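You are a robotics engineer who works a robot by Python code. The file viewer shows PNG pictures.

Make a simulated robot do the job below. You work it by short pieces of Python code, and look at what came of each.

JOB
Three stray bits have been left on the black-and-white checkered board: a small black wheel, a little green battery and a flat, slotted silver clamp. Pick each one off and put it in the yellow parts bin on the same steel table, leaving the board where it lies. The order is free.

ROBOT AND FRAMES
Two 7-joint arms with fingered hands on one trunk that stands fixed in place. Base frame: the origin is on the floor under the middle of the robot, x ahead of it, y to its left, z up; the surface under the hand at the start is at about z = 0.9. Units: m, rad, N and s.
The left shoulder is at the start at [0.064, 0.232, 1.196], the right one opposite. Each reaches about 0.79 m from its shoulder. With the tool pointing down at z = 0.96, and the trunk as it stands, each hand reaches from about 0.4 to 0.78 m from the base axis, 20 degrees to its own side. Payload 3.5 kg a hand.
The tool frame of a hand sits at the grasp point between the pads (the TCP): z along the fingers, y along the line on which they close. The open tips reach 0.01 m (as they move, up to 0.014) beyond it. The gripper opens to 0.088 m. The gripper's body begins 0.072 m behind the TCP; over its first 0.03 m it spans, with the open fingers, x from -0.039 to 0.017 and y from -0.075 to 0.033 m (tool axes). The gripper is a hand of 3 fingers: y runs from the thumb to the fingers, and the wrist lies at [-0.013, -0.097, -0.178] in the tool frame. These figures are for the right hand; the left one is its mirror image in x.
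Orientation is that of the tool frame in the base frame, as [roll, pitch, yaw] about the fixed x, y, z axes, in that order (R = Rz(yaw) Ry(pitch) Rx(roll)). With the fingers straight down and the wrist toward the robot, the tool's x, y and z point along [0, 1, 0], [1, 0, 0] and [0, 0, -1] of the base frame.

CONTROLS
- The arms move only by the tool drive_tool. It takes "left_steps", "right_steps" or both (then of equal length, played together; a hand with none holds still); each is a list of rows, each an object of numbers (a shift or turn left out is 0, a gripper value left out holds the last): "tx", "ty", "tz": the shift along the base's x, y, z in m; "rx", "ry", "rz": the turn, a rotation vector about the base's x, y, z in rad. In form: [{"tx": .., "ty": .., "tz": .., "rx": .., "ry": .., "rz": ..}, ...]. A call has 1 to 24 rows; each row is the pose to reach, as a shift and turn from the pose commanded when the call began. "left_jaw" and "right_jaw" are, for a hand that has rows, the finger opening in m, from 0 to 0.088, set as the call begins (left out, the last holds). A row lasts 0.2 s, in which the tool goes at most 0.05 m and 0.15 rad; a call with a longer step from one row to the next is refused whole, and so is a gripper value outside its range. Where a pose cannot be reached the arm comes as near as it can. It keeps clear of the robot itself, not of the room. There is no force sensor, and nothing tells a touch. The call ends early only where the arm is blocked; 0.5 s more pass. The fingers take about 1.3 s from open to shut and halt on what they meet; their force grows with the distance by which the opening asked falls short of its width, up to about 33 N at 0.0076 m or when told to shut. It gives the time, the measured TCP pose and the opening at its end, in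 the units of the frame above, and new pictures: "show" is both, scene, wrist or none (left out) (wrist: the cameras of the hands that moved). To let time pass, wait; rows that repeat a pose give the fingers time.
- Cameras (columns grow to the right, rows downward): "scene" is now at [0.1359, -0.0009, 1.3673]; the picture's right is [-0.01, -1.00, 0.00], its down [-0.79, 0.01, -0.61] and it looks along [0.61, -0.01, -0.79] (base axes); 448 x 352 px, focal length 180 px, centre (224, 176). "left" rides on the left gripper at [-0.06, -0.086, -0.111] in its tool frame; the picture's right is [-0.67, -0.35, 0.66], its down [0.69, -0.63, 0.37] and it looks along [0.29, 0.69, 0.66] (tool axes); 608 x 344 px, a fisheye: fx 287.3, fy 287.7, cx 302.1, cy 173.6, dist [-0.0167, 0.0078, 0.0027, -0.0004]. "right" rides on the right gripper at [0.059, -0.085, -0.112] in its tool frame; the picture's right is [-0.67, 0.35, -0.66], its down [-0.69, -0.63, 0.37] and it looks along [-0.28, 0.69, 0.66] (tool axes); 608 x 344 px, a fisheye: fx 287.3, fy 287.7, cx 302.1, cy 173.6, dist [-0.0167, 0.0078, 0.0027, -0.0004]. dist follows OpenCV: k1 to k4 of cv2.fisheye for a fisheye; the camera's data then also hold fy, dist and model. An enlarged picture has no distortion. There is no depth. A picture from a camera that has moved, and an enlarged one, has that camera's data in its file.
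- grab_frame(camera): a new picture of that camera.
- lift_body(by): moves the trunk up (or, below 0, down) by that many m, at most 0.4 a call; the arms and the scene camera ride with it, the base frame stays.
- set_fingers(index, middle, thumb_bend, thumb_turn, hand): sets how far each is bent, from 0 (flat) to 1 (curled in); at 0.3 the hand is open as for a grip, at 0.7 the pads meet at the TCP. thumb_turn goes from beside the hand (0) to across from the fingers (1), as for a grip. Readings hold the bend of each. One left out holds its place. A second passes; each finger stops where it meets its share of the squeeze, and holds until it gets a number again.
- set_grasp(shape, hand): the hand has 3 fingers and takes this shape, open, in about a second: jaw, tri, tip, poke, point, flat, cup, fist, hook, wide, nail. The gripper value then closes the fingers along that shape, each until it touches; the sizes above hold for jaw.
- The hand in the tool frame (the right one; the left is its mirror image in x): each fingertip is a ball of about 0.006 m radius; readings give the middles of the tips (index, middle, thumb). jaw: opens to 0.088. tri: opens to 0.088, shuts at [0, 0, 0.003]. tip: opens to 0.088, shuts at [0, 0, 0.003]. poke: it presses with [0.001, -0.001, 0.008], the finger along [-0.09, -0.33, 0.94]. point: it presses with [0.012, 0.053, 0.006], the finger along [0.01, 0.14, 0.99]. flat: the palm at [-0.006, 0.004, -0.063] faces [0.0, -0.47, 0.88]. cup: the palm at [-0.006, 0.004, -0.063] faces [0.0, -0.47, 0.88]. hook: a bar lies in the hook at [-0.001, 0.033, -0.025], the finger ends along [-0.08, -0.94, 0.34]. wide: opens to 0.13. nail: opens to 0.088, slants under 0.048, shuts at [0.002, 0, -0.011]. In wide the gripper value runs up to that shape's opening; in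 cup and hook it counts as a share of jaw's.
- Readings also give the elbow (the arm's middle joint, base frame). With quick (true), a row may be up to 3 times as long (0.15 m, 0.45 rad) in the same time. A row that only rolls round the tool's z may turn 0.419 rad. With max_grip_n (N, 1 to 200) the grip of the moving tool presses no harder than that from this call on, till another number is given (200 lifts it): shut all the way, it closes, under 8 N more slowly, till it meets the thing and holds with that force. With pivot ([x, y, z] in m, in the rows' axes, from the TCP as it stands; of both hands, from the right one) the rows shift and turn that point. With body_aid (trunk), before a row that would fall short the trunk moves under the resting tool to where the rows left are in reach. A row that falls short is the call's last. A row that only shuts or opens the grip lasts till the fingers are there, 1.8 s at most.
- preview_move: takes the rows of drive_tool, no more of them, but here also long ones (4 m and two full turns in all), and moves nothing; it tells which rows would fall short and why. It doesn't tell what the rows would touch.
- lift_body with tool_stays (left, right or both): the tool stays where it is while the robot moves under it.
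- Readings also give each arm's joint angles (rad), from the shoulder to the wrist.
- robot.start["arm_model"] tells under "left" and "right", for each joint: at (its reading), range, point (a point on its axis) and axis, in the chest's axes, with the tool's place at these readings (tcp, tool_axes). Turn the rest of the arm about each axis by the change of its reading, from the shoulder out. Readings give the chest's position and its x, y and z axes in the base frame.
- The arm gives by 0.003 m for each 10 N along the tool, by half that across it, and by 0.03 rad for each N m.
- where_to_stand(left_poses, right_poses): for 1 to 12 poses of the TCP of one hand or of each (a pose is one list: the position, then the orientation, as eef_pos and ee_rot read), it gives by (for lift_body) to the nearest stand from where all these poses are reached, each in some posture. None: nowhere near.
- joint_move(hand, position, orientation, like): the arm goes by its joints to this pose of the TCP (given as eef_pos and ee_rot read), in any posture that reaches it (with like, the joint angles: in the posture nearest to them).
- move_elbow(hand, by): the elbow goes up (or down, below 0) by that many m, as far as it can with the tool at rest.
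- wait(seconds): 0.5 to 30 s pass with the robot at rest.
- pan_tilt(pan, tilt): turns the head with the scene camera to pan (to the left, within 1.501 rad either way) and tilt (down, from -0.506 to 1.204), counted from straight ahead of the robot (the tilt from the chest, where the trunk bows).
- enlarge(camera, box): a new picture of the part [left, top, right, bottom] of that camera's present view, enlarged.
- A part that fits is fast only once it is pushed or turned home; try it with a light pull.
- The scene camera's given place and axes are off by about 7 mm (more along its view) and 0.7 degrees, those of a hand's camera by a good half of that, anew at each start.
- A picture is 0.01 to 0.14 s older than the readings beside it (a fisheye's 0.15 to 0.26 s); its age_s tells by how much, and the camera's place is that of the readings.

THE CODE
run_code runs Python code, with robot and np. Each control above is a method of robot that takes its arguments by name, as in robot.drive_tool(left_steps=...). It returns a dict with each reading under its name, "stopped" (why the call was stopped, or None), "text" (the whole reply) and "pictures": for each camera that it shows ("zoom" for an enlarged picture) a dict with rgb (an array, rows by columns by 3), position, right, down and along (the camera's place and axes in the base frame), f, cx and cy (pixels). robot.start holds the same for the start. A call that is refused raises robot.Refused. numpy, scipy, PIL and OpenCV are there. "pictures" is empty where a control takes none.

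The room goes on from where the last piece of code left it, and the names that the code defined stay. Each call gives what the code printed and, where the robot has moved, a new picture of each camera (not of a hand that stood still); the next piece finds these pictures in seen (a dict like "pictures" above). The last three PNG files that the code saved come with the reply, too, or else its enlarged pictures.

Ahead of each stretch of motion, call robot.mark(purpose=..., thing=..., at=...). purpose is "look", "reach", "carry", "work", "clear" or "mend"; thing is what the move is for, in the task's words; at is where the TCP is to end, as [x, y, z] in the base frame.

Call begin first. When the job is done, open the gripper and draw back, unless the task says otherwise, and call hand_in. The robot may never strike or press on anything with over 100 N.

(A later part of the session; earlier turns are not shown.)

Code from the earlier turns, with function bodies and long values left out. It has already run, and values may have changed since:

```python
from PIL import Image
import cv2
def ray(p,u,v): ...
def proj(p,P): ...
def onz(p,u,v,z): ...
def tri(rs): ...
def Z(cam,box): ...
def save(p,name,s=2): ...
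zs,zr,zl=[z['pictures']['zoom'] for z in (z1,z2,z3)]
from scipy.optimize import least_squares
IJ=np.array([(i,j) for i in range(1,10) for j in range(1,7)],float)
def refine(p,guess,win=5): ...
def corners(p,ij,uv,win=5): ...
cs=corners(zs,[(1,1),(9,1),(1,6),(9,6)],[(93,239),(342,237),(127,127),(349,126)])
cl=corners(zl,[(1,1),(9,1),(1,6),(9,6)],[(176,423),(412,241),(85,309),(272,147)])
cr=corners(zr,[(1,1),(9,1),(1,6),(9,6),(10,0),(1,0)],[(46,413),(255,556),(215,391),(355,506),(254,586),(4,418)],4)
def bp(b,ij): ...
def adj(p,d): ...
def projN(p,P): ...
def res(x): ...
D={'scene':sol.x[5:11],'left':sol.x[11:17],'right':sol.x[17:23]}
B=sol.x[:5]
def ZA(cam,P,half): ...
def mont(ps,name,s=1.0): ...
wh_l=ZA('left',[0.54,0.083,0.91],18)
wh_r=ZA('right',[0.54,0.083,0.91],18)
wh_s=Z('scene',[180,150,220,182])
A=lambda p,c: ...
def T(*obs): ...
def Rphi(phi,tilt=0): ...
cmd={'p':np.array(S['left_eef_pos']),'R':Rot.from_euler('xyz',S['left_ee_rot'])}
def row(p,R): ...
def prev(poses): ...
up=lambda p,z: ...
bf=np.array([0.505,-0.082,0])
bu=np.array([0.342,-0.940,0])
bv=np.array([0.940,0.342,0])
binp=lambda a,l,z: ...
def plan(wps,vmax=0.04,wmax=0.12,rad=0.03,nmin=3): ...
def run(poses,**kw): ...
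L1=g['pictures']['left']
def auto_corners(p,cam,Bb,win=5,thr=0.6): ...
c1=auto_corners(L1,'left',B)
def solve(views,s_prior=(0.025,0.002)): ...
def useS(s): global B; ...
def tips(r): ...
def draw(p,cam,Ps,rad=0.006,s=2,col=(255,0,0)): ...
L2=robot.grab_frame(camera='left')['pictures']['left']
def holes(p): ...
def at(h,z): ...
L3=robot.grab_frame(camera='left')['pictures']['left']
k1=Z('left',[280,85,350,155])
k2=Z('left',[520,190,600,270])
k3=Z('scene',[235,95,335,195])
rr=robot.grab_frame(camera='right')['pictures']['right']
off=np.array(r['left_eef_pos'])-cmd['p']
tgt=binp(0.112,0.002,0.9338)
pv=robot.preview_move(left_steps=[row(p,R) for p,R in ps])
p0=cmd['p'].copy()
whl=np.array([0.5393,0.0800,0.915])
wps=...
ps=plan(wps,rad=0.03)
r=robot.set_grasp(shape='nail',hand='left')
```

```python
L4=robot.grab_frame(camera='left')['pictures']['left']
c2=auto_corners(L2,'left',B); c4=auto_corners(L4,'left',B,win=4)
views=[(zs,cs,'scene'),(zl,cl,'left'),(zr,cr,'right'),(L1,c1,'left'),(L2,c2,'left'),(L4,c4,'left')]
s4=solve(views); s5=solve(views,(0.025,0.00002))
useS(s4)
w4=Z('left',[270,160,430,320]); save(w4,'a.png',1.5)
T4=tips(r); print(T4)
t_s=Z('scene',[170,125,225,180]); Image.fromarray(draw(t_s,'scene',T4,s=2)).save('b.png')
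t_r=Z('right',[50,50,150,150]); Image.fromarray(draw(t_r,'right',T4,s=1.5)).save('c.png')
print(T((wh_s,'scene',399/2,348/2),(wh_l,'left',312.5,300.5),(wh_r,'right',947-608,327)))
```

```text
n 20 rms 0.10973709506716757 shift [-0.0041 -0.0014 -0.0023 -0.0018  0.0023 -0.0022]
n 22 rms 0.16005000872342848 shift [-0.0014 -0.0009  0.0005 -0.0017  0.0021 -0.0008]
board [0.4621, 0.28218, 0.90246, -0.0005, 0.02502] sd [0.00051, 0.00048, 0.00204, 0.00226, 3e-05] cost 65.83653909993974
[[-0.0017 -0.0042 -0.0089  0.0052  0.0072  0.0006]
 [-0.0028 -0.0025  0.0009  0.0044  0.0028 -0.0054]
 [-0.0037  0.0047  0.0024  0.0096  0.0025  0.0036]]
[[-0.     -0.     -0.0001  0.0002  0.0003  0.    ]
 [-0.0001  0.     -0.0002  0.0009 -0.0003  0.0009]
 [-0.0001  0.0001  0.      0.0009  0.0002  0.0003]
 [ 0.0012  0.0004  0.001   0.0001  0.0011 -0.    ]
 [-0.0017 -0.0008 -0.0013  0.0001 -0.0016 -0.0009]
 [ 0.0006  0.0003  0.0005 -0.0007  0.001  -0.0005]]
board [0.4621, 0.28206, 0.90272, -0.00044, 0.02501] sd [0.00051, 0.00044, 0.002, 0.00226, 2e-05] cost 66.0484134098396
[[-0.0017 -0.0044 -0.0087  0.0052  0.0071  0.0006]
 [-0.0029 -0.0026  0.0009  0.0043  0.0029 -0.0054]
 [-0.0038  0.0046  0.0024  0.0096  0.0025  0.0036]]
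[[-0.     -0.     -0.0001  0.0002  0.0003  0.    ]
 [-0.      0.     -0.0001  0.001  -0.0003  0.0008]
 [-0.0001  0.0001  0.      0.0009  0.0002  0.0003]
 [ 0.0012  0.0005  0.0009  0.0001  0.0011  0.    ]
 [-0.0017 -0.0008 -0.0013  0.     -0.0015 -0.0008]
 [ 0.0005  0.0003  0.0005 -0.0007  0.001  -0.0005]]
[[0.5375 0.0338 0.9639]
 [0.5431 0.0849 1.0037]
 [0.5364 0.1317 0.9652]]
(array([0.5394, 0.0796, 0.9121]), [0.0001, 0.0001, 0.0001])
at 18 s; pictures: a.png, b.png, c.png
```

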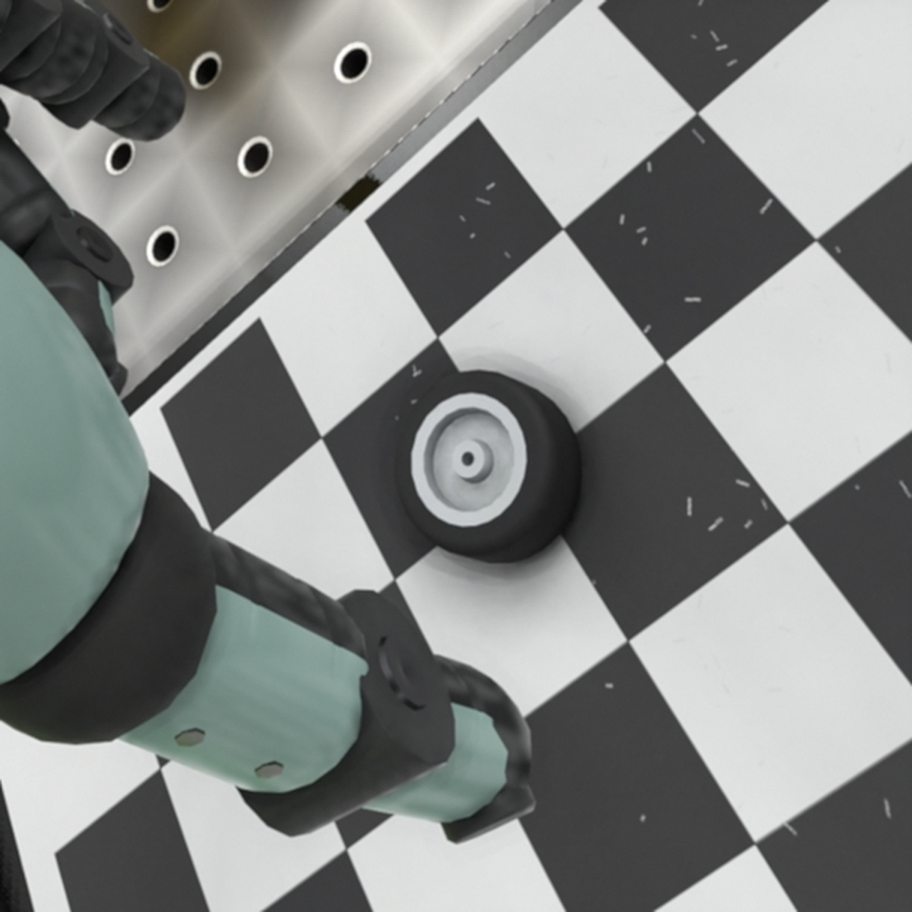

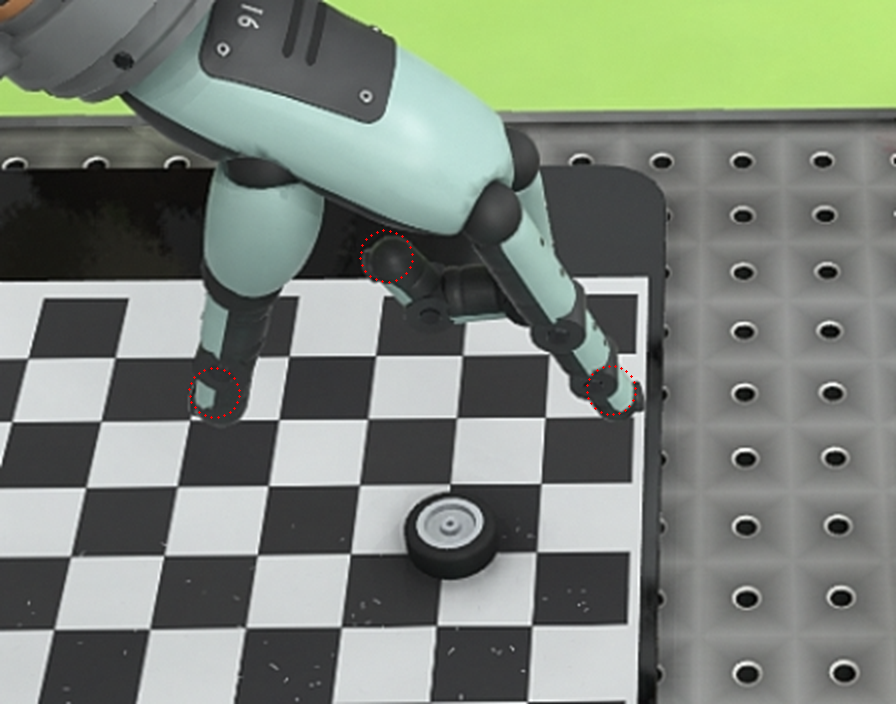

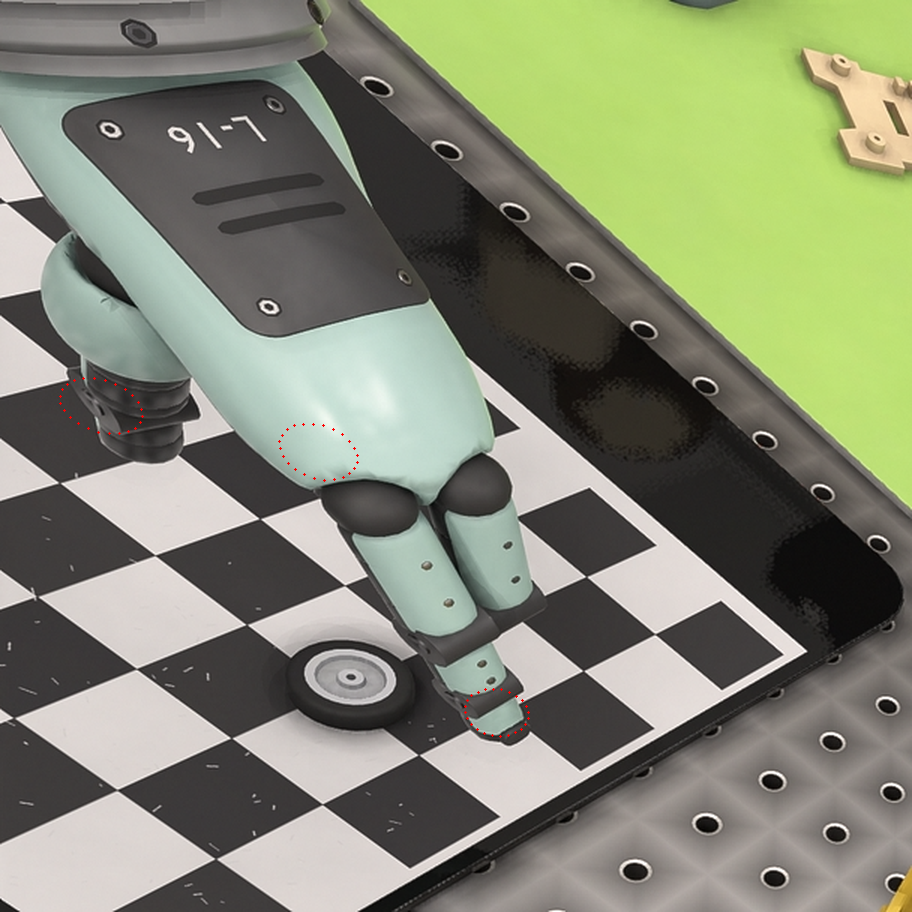

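```python
off=np.array(r['left_eef_pos'])-cmd['p']
tgt=np.array([0.5394,0.0800,0.928])
robot.mark(purpose='reach',thing='small black wheel',at=[0.5394,0.08,0.906])
ps=plan([(tgt-off*0.7,Rphi(-90))],vmax=0.01)
r=run(ps,left_jaw=0.037)
def reg(p,cam,win=5,thr=0.7):
    c=auto_corners(p,cam,B,win=win,thr=thr); q=A(p,cam)
    s=least_squares(lambda d:np.r_[((projN(adj(q,d),bp(B,c[0]))-c[1])/0.2).ravel(),d[:3]/0.0015,d[3:]/0.003],np.zeros(6),x_scale=0.01)
    return adj(q,s.x)
def draw2(q,Ps,rad=0.006,s=2,col=(255,0,0)):
    D['none']=np.zeros(6); return draw(q,'none',Ps,rad,s,col)
t_s=Z('scene',[175,135,225,180]); t_r=Z('right',[45,75,125,155]); t_l=Z('left',[240,140,420,320])
T5=tips(r); print(T5)
Image.fromarray(draw(t_s,'scene',T5,s=2)).save('a.png');Image.fromarray(draw(t_r,'right',T5,s=1.5)).save('b.png');Image.fromarray(draw(t_l,'left',T5,s=1.5)).save('c.png')
```

```text
rows 7 t 20.2 stopped None pos [0.5406, 0.0796, 0.9284] err [-0.0005  0.0006  0.0014] [-0.0016 -0.001   0.001 ] open 0.037
 tips [[-0.0016, 0.0243, -0.0106], [0.0086, -0.003, -0.0396], [0.0005, -0.0255, -0.0116]] elbow [0.3297, 0.3643, 1.1149] q [1.257, 0.759, -1.044, 1.356, 2.189, -1.326, -0.508]
[[0.539  0.0553 0.939 ]
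 [0.5492 0.0827 0.968 ]
 [0.5411 0.1051 0.94  ]]
at 20 s; pictures: scene, left, a.png, b.png, c.png
```

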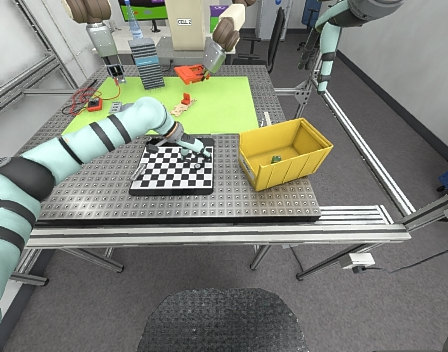

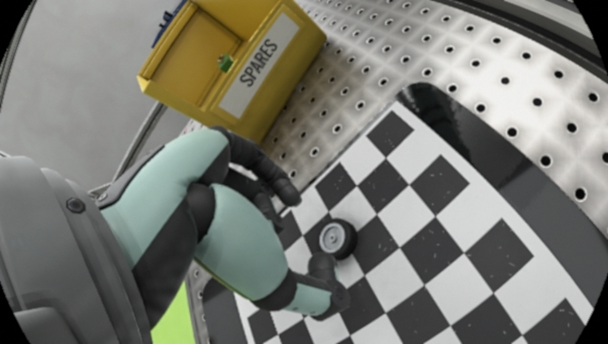

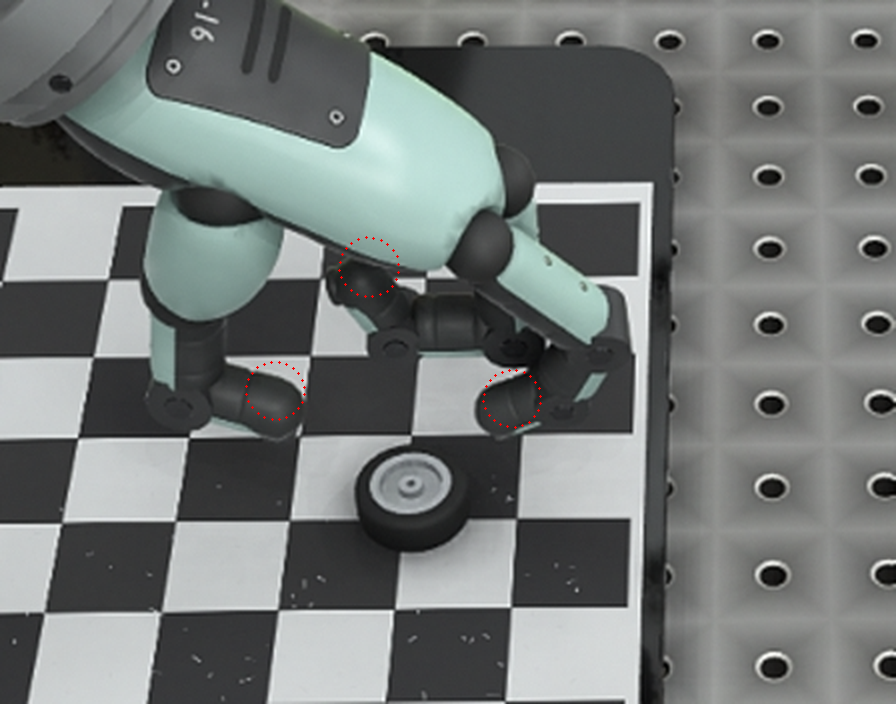

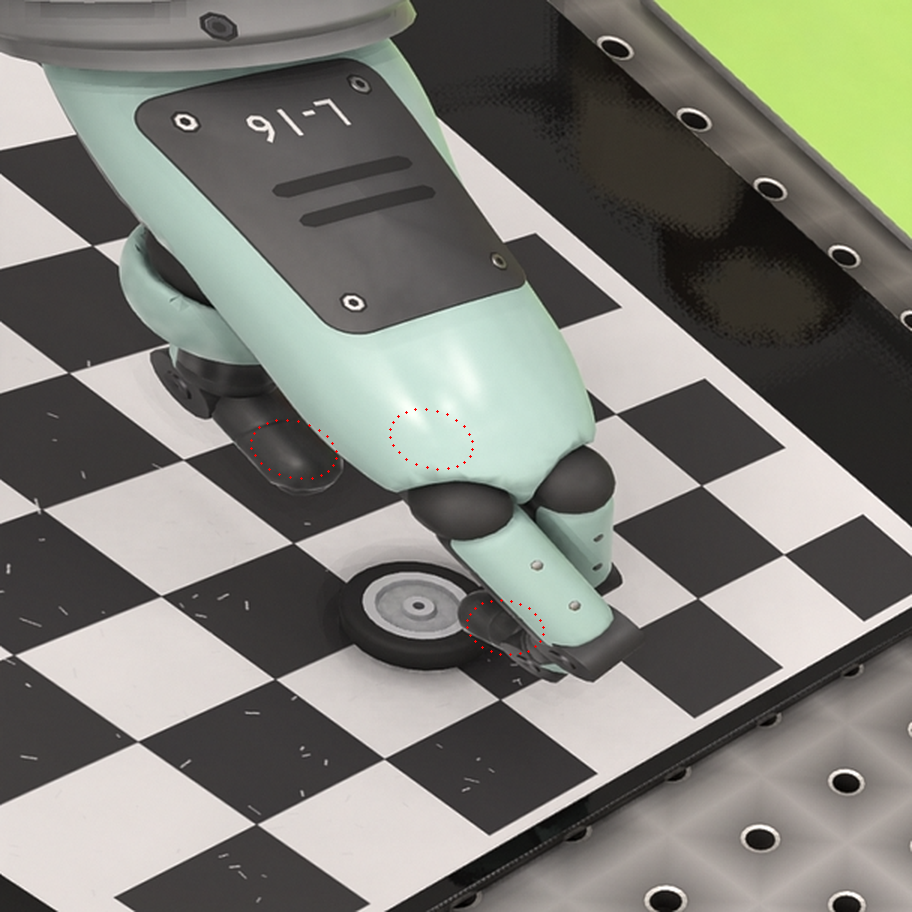

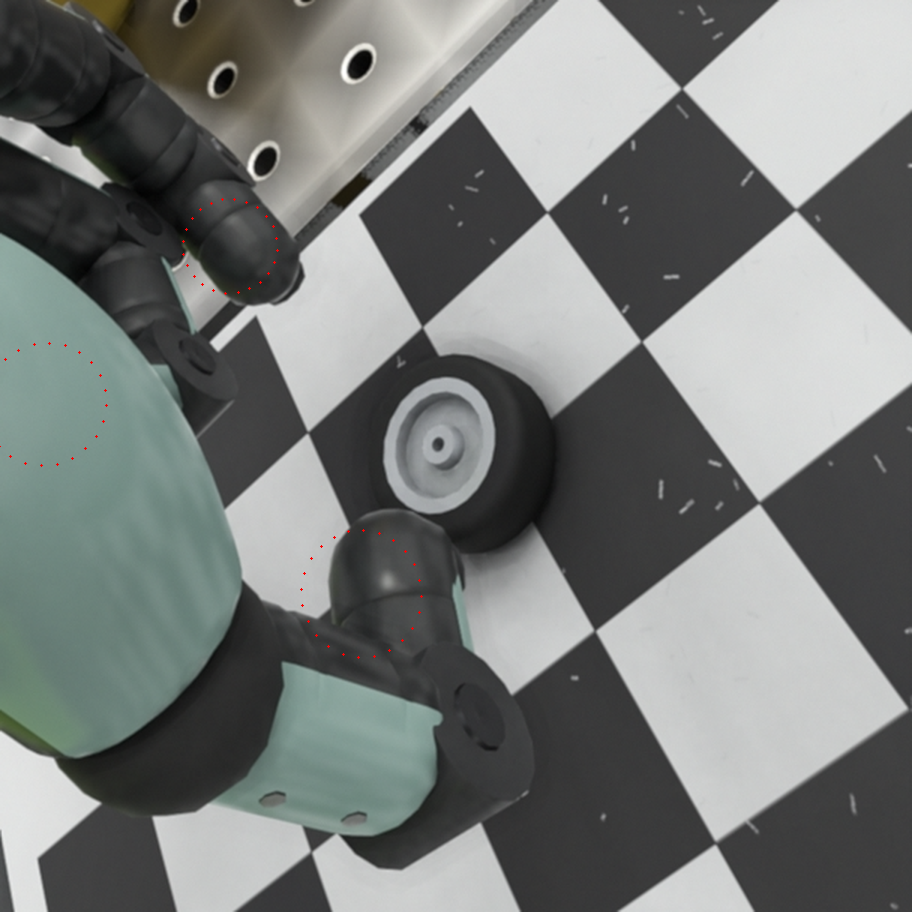

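```python
qs=reg(t_s,'scene',6); qr=reg(t_r,'right',6); ql=reg(t_l,'left',7,1.0)
th=tri([ray(qs,273/2,405/2),ray(ql,393/1.5,570/1.5),ray(qr,305/1.5,465/1.5)])
ix=tri([ray(qs,505/2,408/2),ray(ql,252/1.5,258/1.5),ray(qr,492/1.5,615/1.5)])
hub=tri([ray(qs,410/2,483/2),ray(ql,438/1.5,444/1.5),ray(qr,418/1.5,605/1.5)])
nl_t=tri([ray(qs,295/2,433/2),ray(ql,462/1.5,570/1.5)])
nl_i=tri([ray(qs,492/2,437/2),ray(ql,296/1.5,290/1.5)])
print('thumb',th,'\nindex',ix,'\nhub',hub,'\nnails',nl_t,nl_i,'\nboard',B[2],'tcp',r['left_eef_pos'])
print(ql['position']-A(t_l,'left')['position'])
```

```text
n 20 rms 0.2669653175893609 shift [ 0.0015 -0.002  -0.0001 -0.0032 -0.002   0.0012]
n 19 rms 1.0993180081690024e-05 shift [-0.0008  0.0004 -0.0049 -0.0003  0.0079 -0.0006]
n 12 rms 0.47423395021091913 shift [-0.003   0.0022 -0.0005  0.0115  0.0116 -0.0114]
thumb (array([0.5401, 0.1043, 0.9371]), [0.0015, 0.0007, 0.0011]) 
index (array([0.5387, 0.0579, 0.9381]), [0.0015, 0.0002, 0.0014]) 
hub (array([0.5403, 0.0794, 0.9112]), [0.0003, 0.0006, 0.0007]) 
nails (array([0.5383, 0.1028, 0.9282]), [0.0014, 0.0014]) (array([0.5386, 0.0599, 0.9292]), [0.0009, 0.0009]) 
board 0.902463948871322 tcp [0.5406, 0.0796, 0.9284]
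[0.0034 0.0007 0.0015]
at 20 s; pictures: none, as the robot has not moved
```

```python
from scipy.ndimage import map_coordinates
def corners2(p,q):
    g=cv2.cvtColor(np.asarray(p['rgb']).astype('uint8'),cv2.COLOR_RGB2GRAY); gf=cv2.GaussianBlur(g.astype(float),(0,0),0.8); H,W=g.shape
    ij=[];uv=[]
    ang=np.radians([25,45,65]); 
    for c in IJ:
        u0=proj(q,bp(B,c)[0]); 
        if not(8<u0[0]<W-8 and 8<u0[1]<H-8): continue
        J=np.array([proj(q,bp(B,c+[.1,0])[0])-u0,proj(q,bp(B,c+[0,.1])[0])-u0]).T*10
        sz=np.linalg.svd(J)[1][1]; rr_=int(max(3,sz*0.35))
        offs=np.array([[sx*np.cos(a)*r_,sy*np.sin(a)*r_] for sx in(1,-1) for sy in(1,-1) for a in ang for r_ in(0.1,0.18,0.26)])
        sg=np.sign(offs[:,0]*offs[:,1])*(1 if (c[0]+c[1])%2==0 else -1)
        O=offs@J.T
        dx,dy=np.meshgrid(np.arange(-rr_,rr_+1),np.arange(-rr_,rr_+1))
        X=u0[0]-0.5+dx.ravel()[:,None]+O[:,0]; Y=u0[1]-0.5+dy.ravel()[:,None]+O[:,1]
        V=map_coordinates(gf,[Y,X],order=1,mode='nearest'); V-=V.mean(1,keepdims=True)
        cc=(V@sg)/(np.linalg.norm(V,axis=1)*np.linalg.norm(sg)+1e-6); k=np.abs(cc*V.std(1)).argmax()
        if abs(cc[k])<0.95 or V[k].std()<30: continue
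        s=np.array([[[u0[0]-0.5+dx.ravel()[k],u0[1]-0.5+dy.ravel()[k]]]],np.float32); w=int(np.clip(sz*0.22,3,9))
        if not(w+3<s[0,0,0]<W-w-3 and w+3<s[0,0,1]<H-w-3): continue
        o=cv2.cornerSubPix(g,s.copy(),(w,w),(-1,-1),(3,60,0.001))
        if np.all(o==s): continue
        ij.append(c);uv.append(o[0,0]+0.5)
    return np.array(ij),np.array(uv)
def reg(p,cam,sp=0.0015,sr=0.003):
    q=A(p,cam); c=corners2(p,q)
    f=lambda d:(projN(adj(q,d),bp(B,c[0]))-c[1])
    s=least_squares(lambda d:np.r_[(f(d)/0.25).ravel(),d[:3]/sp,d[3:]/sr],np.zeros(6),x_scale=0.01,loss='soft_l1')
    q2=adj(q,s.x); print(cam,'n',len(c[0]),'rms',round(float(np.sqrt(np.mean(f(s.x)**2))),3),'dpos',q2['position']-q['position'],'drot',s.x[3:])
    return q2
qs=reg(t_s,'scene'); qr=reg(t_r,'right'); ql=reg(t_l,'left')
L5=robot.grab_frame(camera='left')['pictures']['left']; reg(L5,'left')
for L in (L1,L2,L4): reg(L,'left')
th=tri([ray(qs,273/2,405/2),ray(ql,393/1.5,570/1.5),ray(qr,305/1.5,465/1.5)])
ix=tri([ray(qs,505/2,408/2),ray(ql,252/1.5,258/1.5),ray(qr,492/1.5,615/1.5)])
hub=tri([ray(qs,410/2,483/2),ray(ql,438/1.5,444/1.5),ray(qr,418/1.5,605/1.5)])
nl_t=tri([ray(qs,295/2,433/2),ray(ql,462/1.5,570/1.5)])
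nl_i=tri([ray(qs,492/2,437/2),ray(ql,296/1.5,290/1.5)])
print('thumb',th,'\nindex',ix,'\nhub',hub,'\nnails',nl_t,nl_i,'\nboard',B[2],'tcp',r['left_eef_pos'])
```

```text
scene n 13 rms 0.188 dpos [ 0.0003 -0.0004  0.0009] drot [-0.001  -0.0002  0.0004]
right n 15 rms 1.168 dpos [-0.0023 -0.0004  0.0012] drot [ 0.0011 -0.0001  0.0006]
left n 9 rms 0.161 dpos [0.0004 0.0006 0.0014] drot [ 0.0016 -0.0009 -0.0018]
left n 15 rms 0.097 dpos [0.0003 0.0003 0.0014] drot [-0.0002  0.0003  0.0001]
left n 23 rms 0.072 dpos [-0.0001 -0.0003 -0.0019] drot [0.0003 0.0003 0.0004]
left n 16 rms 0.075 dpos [0.0005 0.0004 0.0025] drot [-0.0004  0.0003 -0.0014]
left n 18 rms 0.091 dpos [-0.0001  0.     -0.0012] drot [-0.0003  0.0003  0.0004]
thumb (array([0.5391, 0.1043, 0.9379]), [0.0012, 0.0004, 0.0009]) 
index (array([0.5378, 0.0581, 0.9389]), [0.0016, 0.0005, 0.0014]) 
hub (array([0.5395, 0.0796, 0.9121]), [0.0, 0.0001, 0.0001]) 
nails (array([0.538 , 0.1028, 0.9285]), [0.0014, 0.0014]) (array([0.5382, 0.0599, 0.9297]), [0.001, 0.001]) 
board 0.902463948871322 tcp [0.5406, 0.0796, 0.9284]
at 20 s; pictures: none, as the robot has not moved
```

```python
robot.mark(purpose='reach',thing='small black wheel',at=[0.5405,0.0785,0.901])
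ps=plan([(cmd['p']+[0.0005,-0.0013,-0.0275],Rphi(-90))],vmax=0.009)
r=run(ps)
t_s=Z('scene',[175,140,225,185]); t_r=Z('right',[45,85,115,155]); t_l=Z('left',[240,140,420,320])
save(t_s,'a.png',2); save(t_r,'b.png',1.5); save(t_l,'c.png',1.5)
qs=reg(t_s,'scene'); qr=reg(t_r,'right'); ql=reg(t_l,'left')
```

```text
rows 6 t 21.6 stopped None pos [0.5412, 0.0776, 0.8999] err [-0.0004 -0.0001  0.0004] [-0.0016 -0.001   0.001 ] open 0.0373
 tips [[-0.0016, 0.0243, -0.0106], [0.0086, -0.003, -0.0396], [0.0005, -0.0255, -0.0116]] elbow [0.3258, 0.3581, 1.1002] q [1.215, 0.724, -1.045, 1.319, 2.149, -1.295, -0.553]
scene n 16 rms 0.159 dpos [ 0.0007 -0.0002  0.001 ] drot [-0.0015  0.0002 -0.0002]
right n 11 rms 0.118 dpos [-0.002  -0.0007  0.0019] drot [ 0.0002 -0.0005  0.    ]
left n 8 rms 0.326 dpos [-0.0001  0.0002  0.0012] drot [ 0.0012 -0.0004 -0.0007]
at 22 s; pictures: scene, left, a.png, b.png, c.png
```

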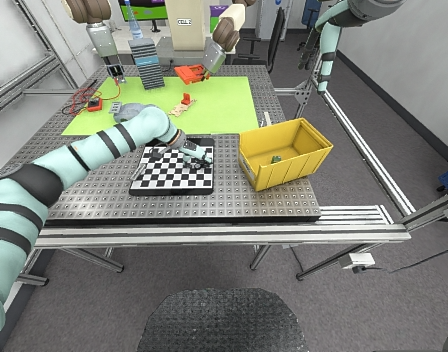

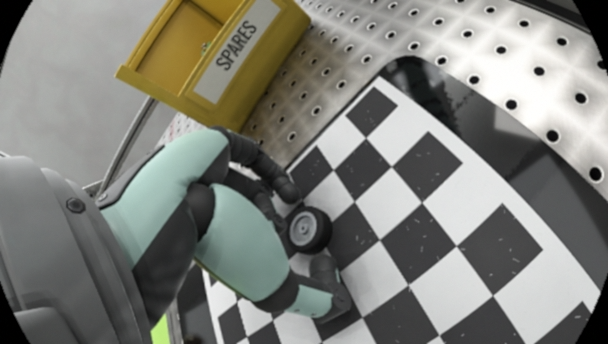

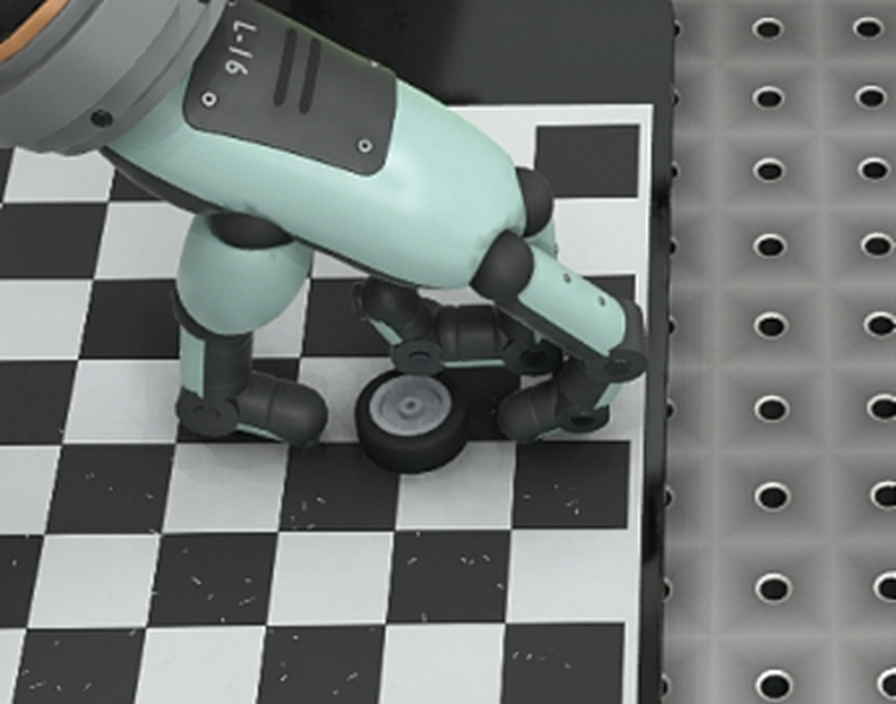

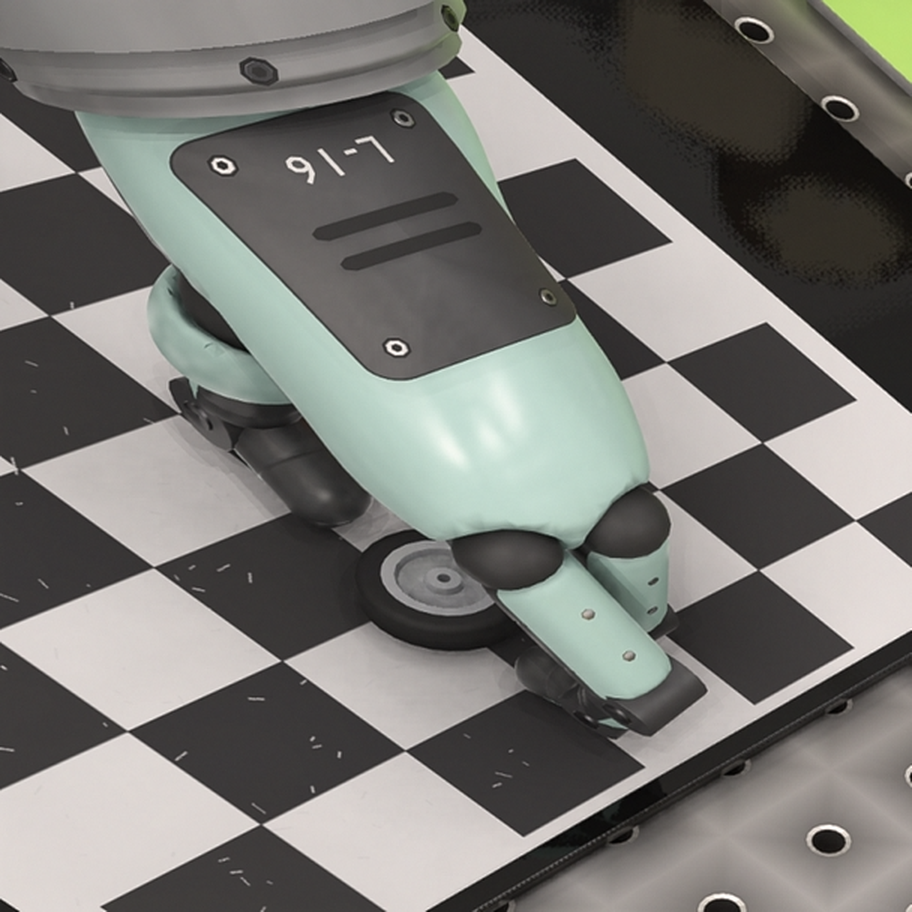

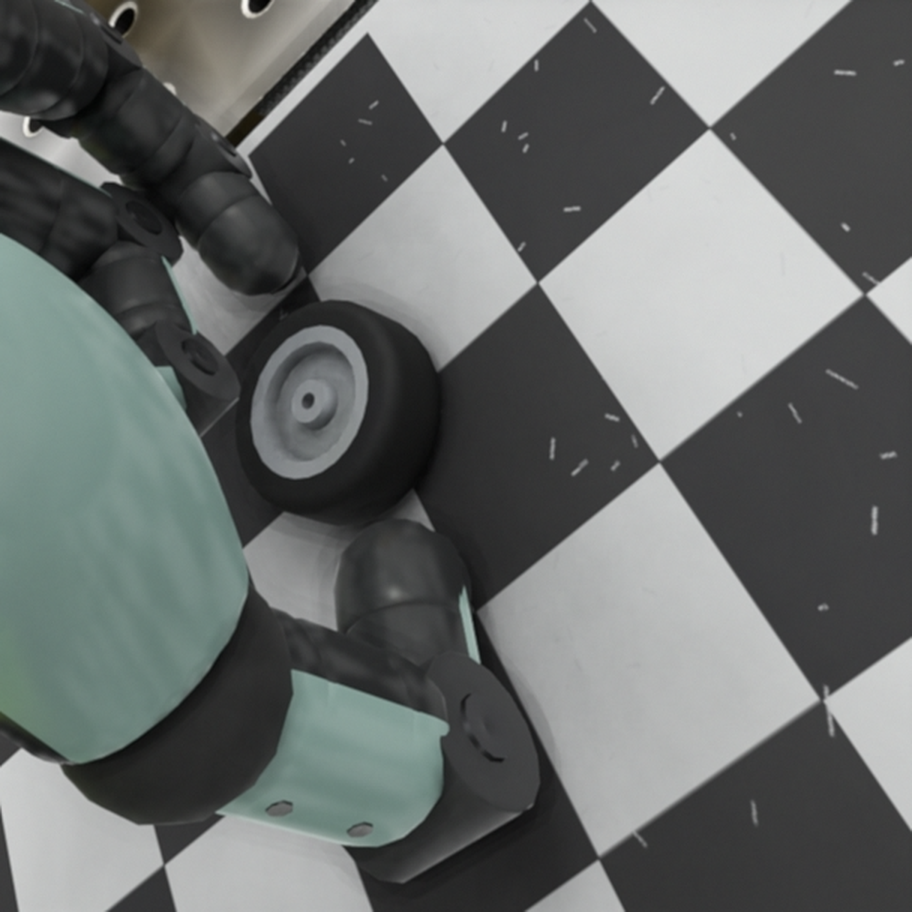

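```python
th=tri([ray(qs,298/2,411/2),ray(ql,400/1.5,580/1.5),ray(qr,330/1.5,497/1.5)])
ix=tri([ray(qs,526/2,414/2),ray(ql,252/1.5,248/1.5),ray(qr,548/1.5,672/1.5)])
print(th,ix,B[2])
if max(th[0][2],ix[0][2])-B[2]<0.0095:
    r=run([(cmd['p'],cmd['R'])],left_jaw=0.0,max_grip_n=5)
    t_s=Z('scene',[175,140,225,185]); t_l=Z('left',[240,140,420,320])
    save(t_s,'a.png',2); save(t_l,'c.png',1.5)
```

```text
(array([0.5392, 0.1035, 0.9106]), [0.0007, 0.0002, 0.0005]) (array([0.538 , 0.0546, 0.9108]), [0.0003, 0.0004, 0.0003]) 0.902463948871322
rows 1 t 23.1 stopped None pos [0.5413, 0.0776, 0.9] err [-0.0003 -0.0001  0.0005] [-0.0016 -0.001   0.001 ] open 0.0197
 tips [[-0.0025, 0.0149, -0.0093], [0.0067, -0.0028, -0.0433], [-0.0023, -0.0179, -0.0116]] elbow [0.3258, 0.3581, 1.1002] q [1.215, 0.724, -1.045, 1.319, 2.149, -1.295, -0.553]
at 23 s; pictures: scene, left, a.png, c.png
```

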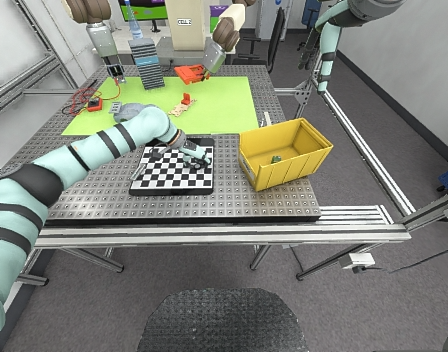

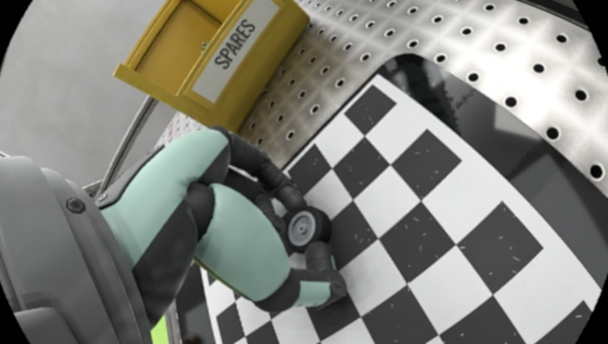

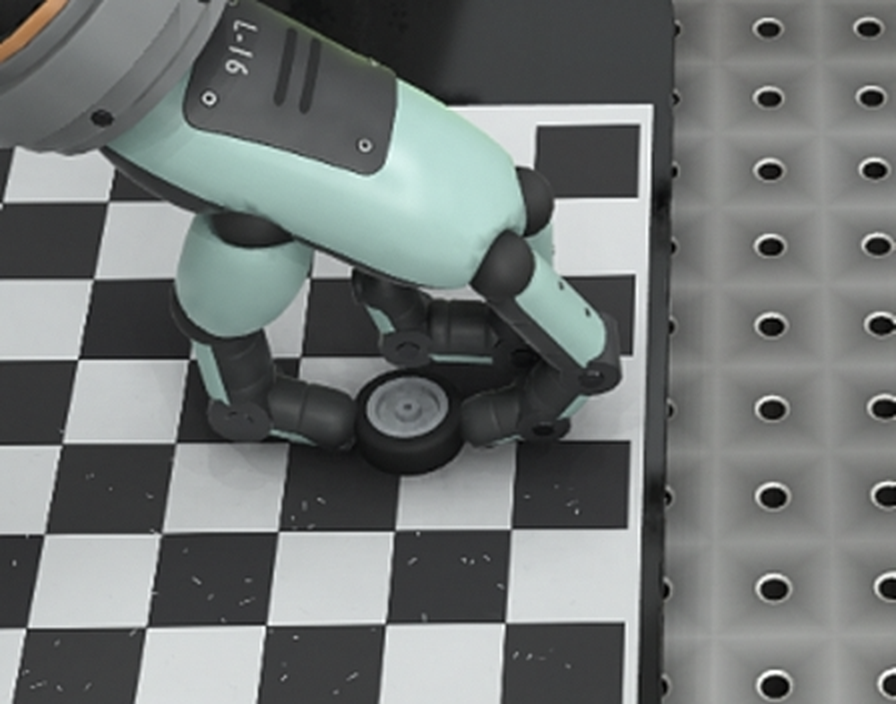

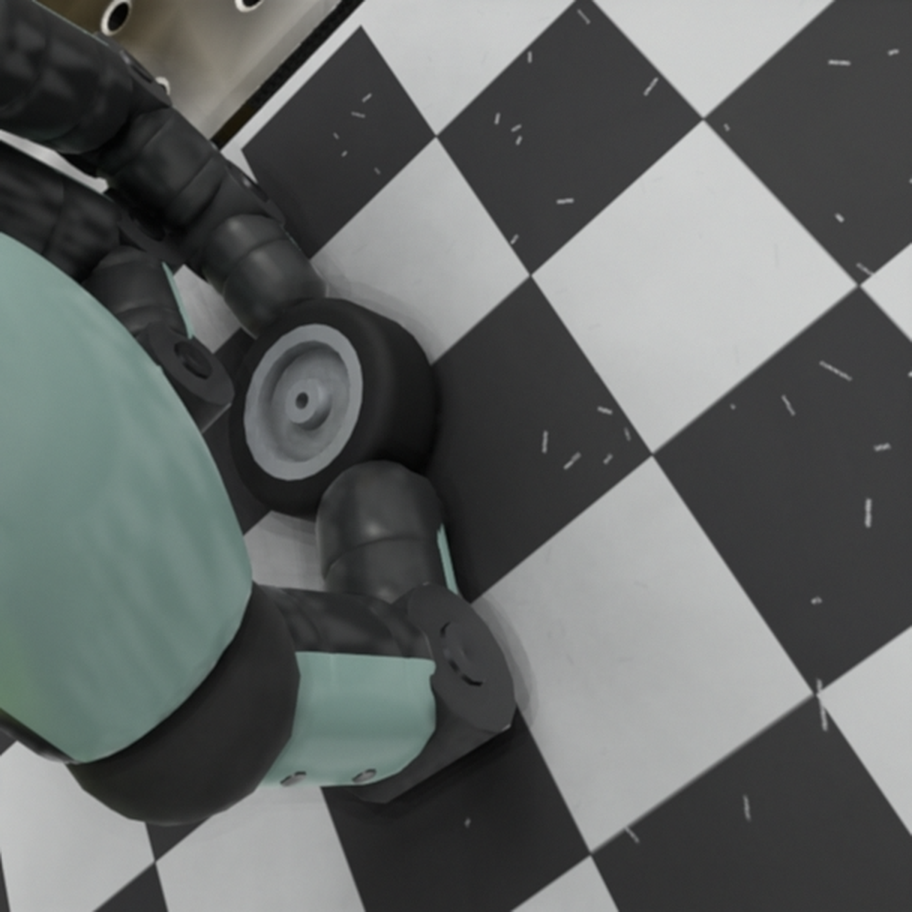

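```python
z_pick=r['left_eef_pos'][2]
p0=cmd['p'].copy()
robot.mark(purpose='carry',thing='small black wheel',at=[float(x) for x in binp(0.065,0.02,0.903)])
r=run([(p0+[0,0,dz],cmd['R']) for dz in (0.006,0.014,0.022,0.030)])
t_s=Z('scene',[175,130,225,180]); t_l=Z('left',[240,140,420,320])
save(t_s,'a.png',2); save(t_l,'c.png',1.5)
```

```text
rows 4 t 24.4 stopped None pos [0.5402, 0.0792, 0.9311] err [-0.0014  0.0015  0.0016] [-0.0016 -0.001   0.001 ] open 0.0194
 tips [[-0.0025, 0.0149, -0.0093], [0.0068, -0.002, -0.0476], [-0.0032, -0.0177, -0.0107]] elbow [0.3299, 0.3614, 1.1144] q [1.258, 0.756, -1.035, 1.356, 2.185, -1.333, -0.496]
at 24 s; pictures: scene, left, a.png, c.png
```

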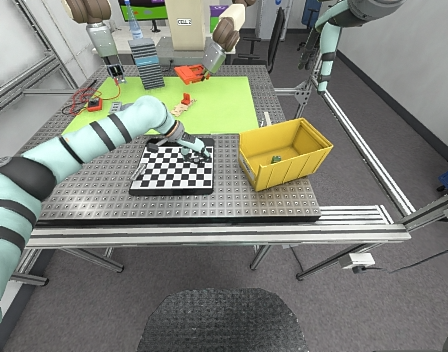

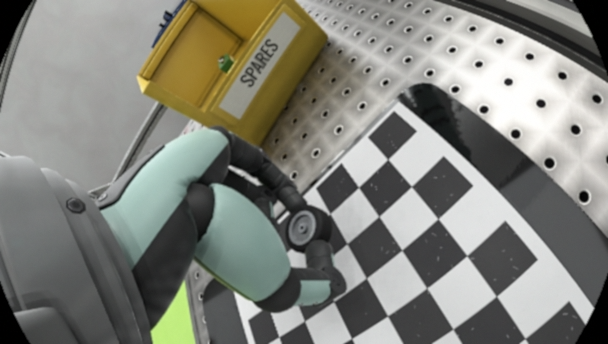

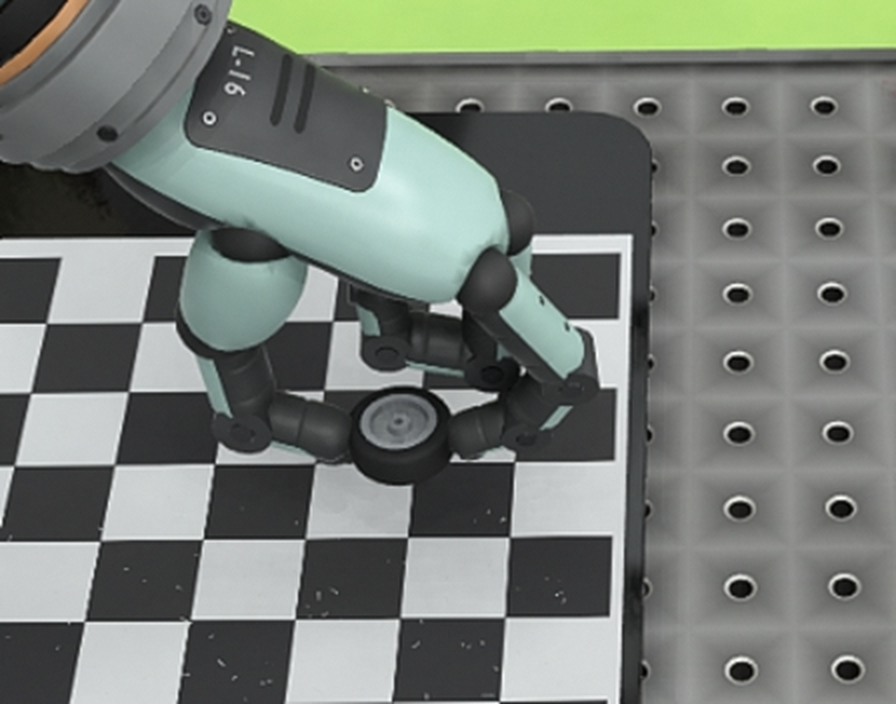

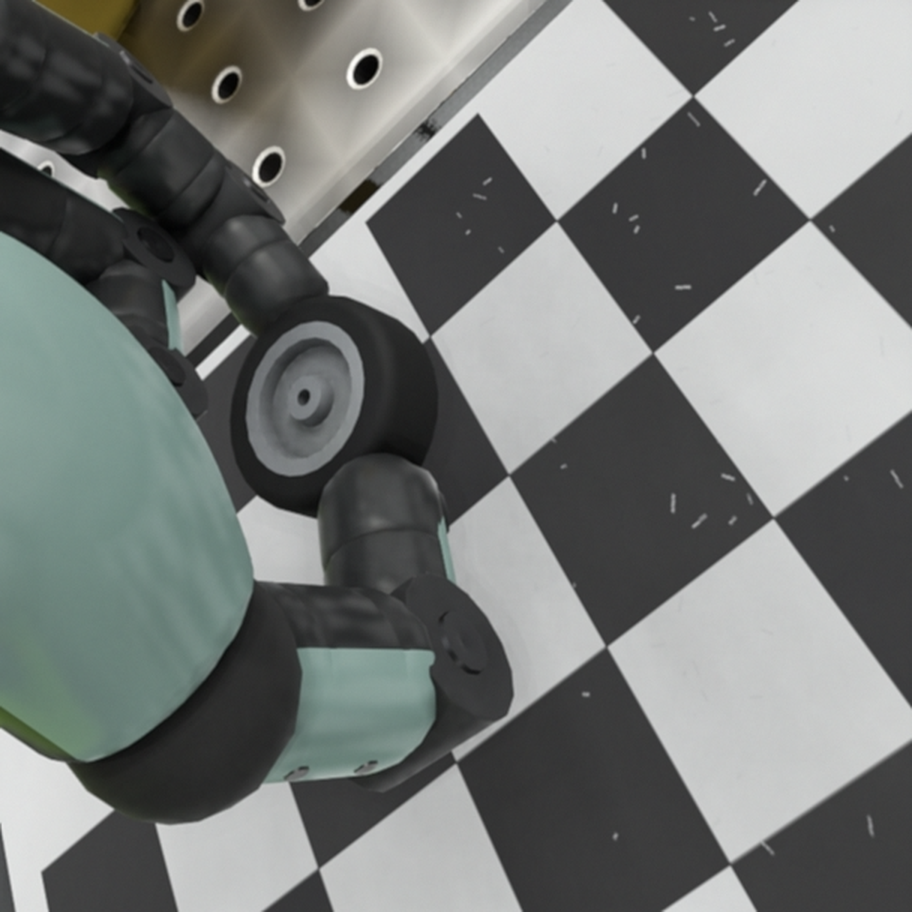

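```python
def seg(a,b,r,n=5): return [(*(np.array(a)+(np.array(b)-np.array(a))*t),r) for t in np.linspace(0,1,n)]
def hand(op):
    h=op/2
    s=seg((0,-h-.006,-.010),(0,-h-.028,-.013),.0075)+seg((0,-h-.028,-.013),(0,-.044,-.045),.009)+seg((0,-.042,-.05),(.003,-.036,-.07),.016,3)
    s+=seg((-.002,h+.005,-.009),(-.003,h+.02,-.012),.007)+seg((-.003,h+.02,-.012),(-.004,h+.026,-.028),.008)+seg((-.004,h+.026,-.028),(-.004,.02,-.065),.009)
    s+=seg((.011,0,-.03),(.012,.028,-.033),.009)+seg((.012,.028,-.033),(.014,.022,-.068),.009)
    for x in(-.004,.024): s+=seg((x,.012,-.075),(x,-.05,-.10),.014)
    ax=np.array([0,.6,.8]); e2=np.array([0,.8,-.6])
    for c,rad in(((.013,-.052,-.118),.028),((.013,-.064,-.134),.03)):
        for t in np.linspace(0,2*np.pi,14,endpoint=False): s.append((*(np.array(c)+rad*(np.cos(t)*e2+np.sin(t)*np.array([1,0,0]))),.008))
    s+=[(-.062,-.091,-.116,.017)]+seg((-.062,-.091,-.116),(-.015,-.07,-.135),.008)
    return np.array(s)
def boxd(P,lo,hi):
    d=np.maximum(np.maximum(np.array(lo)-P,P-np.array(hi)),0); return np.linalg.norm(d,axis=1)
walls=[((0,-.075,.89),(.232,-.069,1.023)),((0,.069,.89),(.232,.075,1.023)),((-.004,-.075,.89),(.009,.075,.968)),((-.002,-.075,.89),(.004,-.06,1.023)),((-.002,.06,.89),(.004,.075,1.023)),((.22,-.075,.89),(.234,.075,1.023))]
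batc=np.array([0.5435,-0.187])
def tobin(P): 
    d=P-bf; return np.c_[d@bu,d@bv,P[:,2]]
def clear(p,R,Hs,wheel=None,extra=None):
    if extra is not None: Hs=np.vstack([Hs,extra])
    best=1
    for dz in(0,.015,.03,.05,.07,.09):
        P=p+[0,0,dz]+R.apply(Hs[:,:3]); Q=tobin(P)
        d=np.min([boxd(Q,*w) for w in walls],axis=0)
        d=np.minimum(d,boxd(P,(batc[0]-.009,batc[1]-.0135,.9),(batc[0]+.009,batc[1]+.0135,.951)))
        if wheel is not None:
            dd=np.hypot(np.maximum(np.linalg.norm(P[:,:2]-wheel[:2],axis=1)-.013,0),np.maximum(P[:,2]-.913,0)); d=np.minimum(d,dd)
        best=min(best,(d-Hs[:,3]).min())
    return best
Hw=hand(0.034); Hc=hand(0.028)
exw=np.array([(0,0,-.007,.013)]); exc=np.array(seg((-.028,0,-.007),(.028,0,-.007),.011,7))
cand=[]
for phi in range(-130,-39,10):
    R=Rphi(phi); bb=[]
    for a_ in np.arange(.04,.135,.005):
        for l_ in np.arange(-.045,.046,.005):
            c_=clear(binp(a_,l_,.903),R,Hw,None,exw)
            if c_>0.008: cand.append((c_,phi,a_,l_)); bb.append((round(c_,4),round(a_,3),round(l_,3)))
    print(phi,len(bb),[tuple(map(float,x)) for x in sorted(bb)[::-1][:3]],'deepest',[tuple(map(float,x)) for x in sorted(bb,key=lambda x:-x[1])[:2]])
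```

```text
-130 0 [] deepest []
-120 0 [] deepest []
-110 0 [] deepest []
-100 2 [(0.0089, 0.075, -0.025), (0.0087, 0.07, -0.025)] deepest [(0.0089, 0.075, -0.025), (0.0087, 0.07, -0.025)]
-90 1 [(0.0102, 0.075, -0.03)] deepest [(0.0102, 0.075, -0.03)]
-80 0 [] deepest []
-70 0 [] deepest []
-60 0 [] deepest []
-50 0 [] deepest []
-40 0 [] deepest []
at 24 s; pictures: none, as the robot has not moved
```

```python
print(tobin(np.array([[*batc,0]])))
def search(Hs,ex,z,wheel=None,thr=0.005,tilts=(0,)):
    out=[]
    for phi in range(-130,-39,10):
      for tl in tilts:
        R=Rphi(phi,tl)
        for a_ in np.arange(.04,.135,.005):
            for l_ in np.arange(-.045,.046,.005):
                c_=clear(binp(a_,l_,z),R,Hs,wheel,ex)
                if c_>thr: out.append((round(float(c_),4),phi,tl,round(float(a_),3),round(float(l_),3)))
    return sorted(out)[::-1]
W=search(Hw,exw,0.904,tilts=(-15,0,15)); print(len(W)); print(W[:25]); print('deep',sorted(W,key=lambda x:-x[3])[:12]); print('far',sorted(W,key=lambda x:-x[4])[:12])
C=search(Hc,exc,0.904); print(len(C),C[:25])
```

```text
[[0.1119 0.0003 0.    ]]
45
[(0.0104, -90, 0, 0.075, -0.03), (0.0089, -100, 0, 0.075, -0.025), (0.0088, -100, 15, 0.08, -0.02), (0.0088, -110, 15, 0.075, -0.015), (0.0087, -100, 0, 0.07, -0.025), (0.008, -100, 15, 0.085, -0.02), (0.0079, -90, 0, 0.08, -0.03), (0.0073, -110, 15, 0.08, -0.015), (0.0072, -100, 15, 0.075, -0.015), (0.0072, -100, 15, 0.075, -0.02), (0.007, -80, 15, 0.125, 0.035), (0.007, -80, 15, 0.12, 0.035), (0.0068, -100, 0, 0.08, -0.025), (0.0068, -100, 0, 0.07, -0.02), (0.0066, -80, 15, 0.13, 0.035), (0.0066, -110, 15, 0.075, -0.01), (0.0065, -90, 0, 0.08, -0.035), (0.0065, -90, 0, 0.075, -0.035), (0.0064, -80, 15, 0.125, 0.03), (0.0062, -70, 15, 0.13, 0.045), (0.0062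, -70, 15, 0.125, 0.045), (0.0062, -70, 15, 0.12, 0.045), (0.0062, -70, 15, 0.115, 0.045), (0.0061, -90, 15, 0.075, -0.02), (0.0061, -100, 15, 0.08, -0.015)]
deep [(0.0066, -80, 15, 0.13, 0.035), (0.0062, -70, 15, 0.13, 0.045), (0.0053, -90, 15, 0.13, 0.025), (0.007, -80, 15, 0.125, 0.035), (0.0064, -80, 15, 0.125, 0.03), (0.0062, -70, 15, 0.125, 0.045), (0.007, -80, 15, 0.12, 0.035), (0.0062, -70, 15, 0.12, 0.045), (0.0062, -70, 15, 0.115, 0.045), (0.005, -80, 15, 0.115, 0.035), (0.005, -90, -15, 0.1, -0.04), (0.005, -100, 0, 0.095, -0.03)]
far [(0.0062, -70, 15, 0.13, 0.045), (0.0062, -70, 15, 0.125, 0.045), (0.0062, -70, 15, 0.12, 0.045), (0.0062, -70, 15, 0.115, 0.045), (0.007, -80, 15, 0.125, 0.035), (0.007, -80, 15, 0.12, 0.035), (0.0066, -80, 15, 0.13, 0.035), (0.005, -80, 15, 0.115, 0.035), (0.0064, -80, 15, 0.125, 0.03), (0.0053, -90, 15, 0.13, 0.025), (0.0066, -110, 15, 0.075, -0.01), (0.0059, -120, 15, 0.075, -0.01)]
1 [(0.0056, -90, 0, 0.07, -0.025)]
at 24 s; pictures: none, as the robot has not moved
```

```python
out=[]
for phi in range(-110,-49,5):
  for tl in (10,15,20,25,30):
    R=Rphi(phi,tl)
    for a_ in np.arange(.06,.14,.01):
        for l_ in np.arange(.015,.051,.005):
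            c_=clear(binp(a_,l_,0.907),R,Hw,None,exw)
            if c_>0.005: out.append((round(float(c_),4),phi,tl,round(float(a_),3),round(float(l_),3)))
out.sort(reverse=True); print(out[:30])
out2=[]
for phi in range(-105,-74,5):
  for tl in (-10,-5,0,5,10):
    R=Rphi(phi,tl)
    for a_ in np.arange(.055,.085,.004):
        for l_ in np.arange(-.035,-.01,.003):
            z=0.904+0.035*abs(np.sin(np.radians(tl)))
            c_=clear(binp(a_,l_,z),R,Hc,None,exc)
            if c_>0.005: out2.append((round(float(c_),4),phi,tl,round(float(a_),3),round(float(l_),3)))
out2.sort(reverse=True); print(out2[:20])
```

```text
[(0.0081, -75, 20, 0.14, 0.05), (0.0081, -75, 20, 0.13, 0.05), (0.0081, -75, 20, 0.12, 0.05), (0.0081, -80, 20, 0.13, 0.045), (0.0081, -80, 20, 0.12, 0.045), (0.0079, -80, 20, 0.13, 0.04), (0.0078, -85, 20, 0.13, 0.04), (0.0077, -85, 20, 0.13, 0.035), (0.0076, -80, 15, 0.12, 0.035), (0.0075, -75, 15, 0.13, 0.04), (0.0075, -75, 15, 0.12, 0.04), (0.0074, -75, 20, 0.13, 0.045), (0.0072, -80, 20, 0.14, 0.045), (0.0072, -90, 20, 0.13, 0.035), (0.0072, -90, 20, 0.13, 0.03), (0.0071, -80, 25, 0.14, 0.05), (0.007, -80, 20, 0.11, 0.045), (0.007, -80, 15, 0.13, 0.035), (0.0067, -75, 10, 0.12, 0.03), (0.0067, -95, 20, 0.13, 0.03), (0.0064, -85, 25, 0.14, 0.045), (0.0064, -85, 20, 0.14, 0.04), (0.0064, -85, 15, 0.13, 0.03), (0.0064, -85, 15, 0.12, 0.03), (0.0062, -70, 15, 0.13, 0.045), (0.0062, -70, 15, 0.12, 0.045), (0.0062, -85, 20, 0.12, 0.04), (0.0058, -70, 10, 0.12, 0.035), (0.0058, -75, 20, 0.12, 0.045), (0.0056, -90, 15, 0.13, 0.025)]
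[(0.0058, -95, -5, 0.067, -0.026), (0.0058, -105, -5, 0.063, -0.029), (0.0057, -100, 0, 0.067, -0.02), (0.0053, -90, 0, 0.071, -0.023), (0.0052, -95, 5, 0.071, -0.017), (0.0051, -85, 10, 0.075, -0.02), (0.0051, -90, 5, 0.071, -0.02), (0.0051, -90, 5, 0.071, -0.023), (0.0051, -95, -5, 0.067, -0.023), (0.005, -90, 5, 0.071, -0.026)]
at 24 s; pictures: none, as the robot has not moved
```

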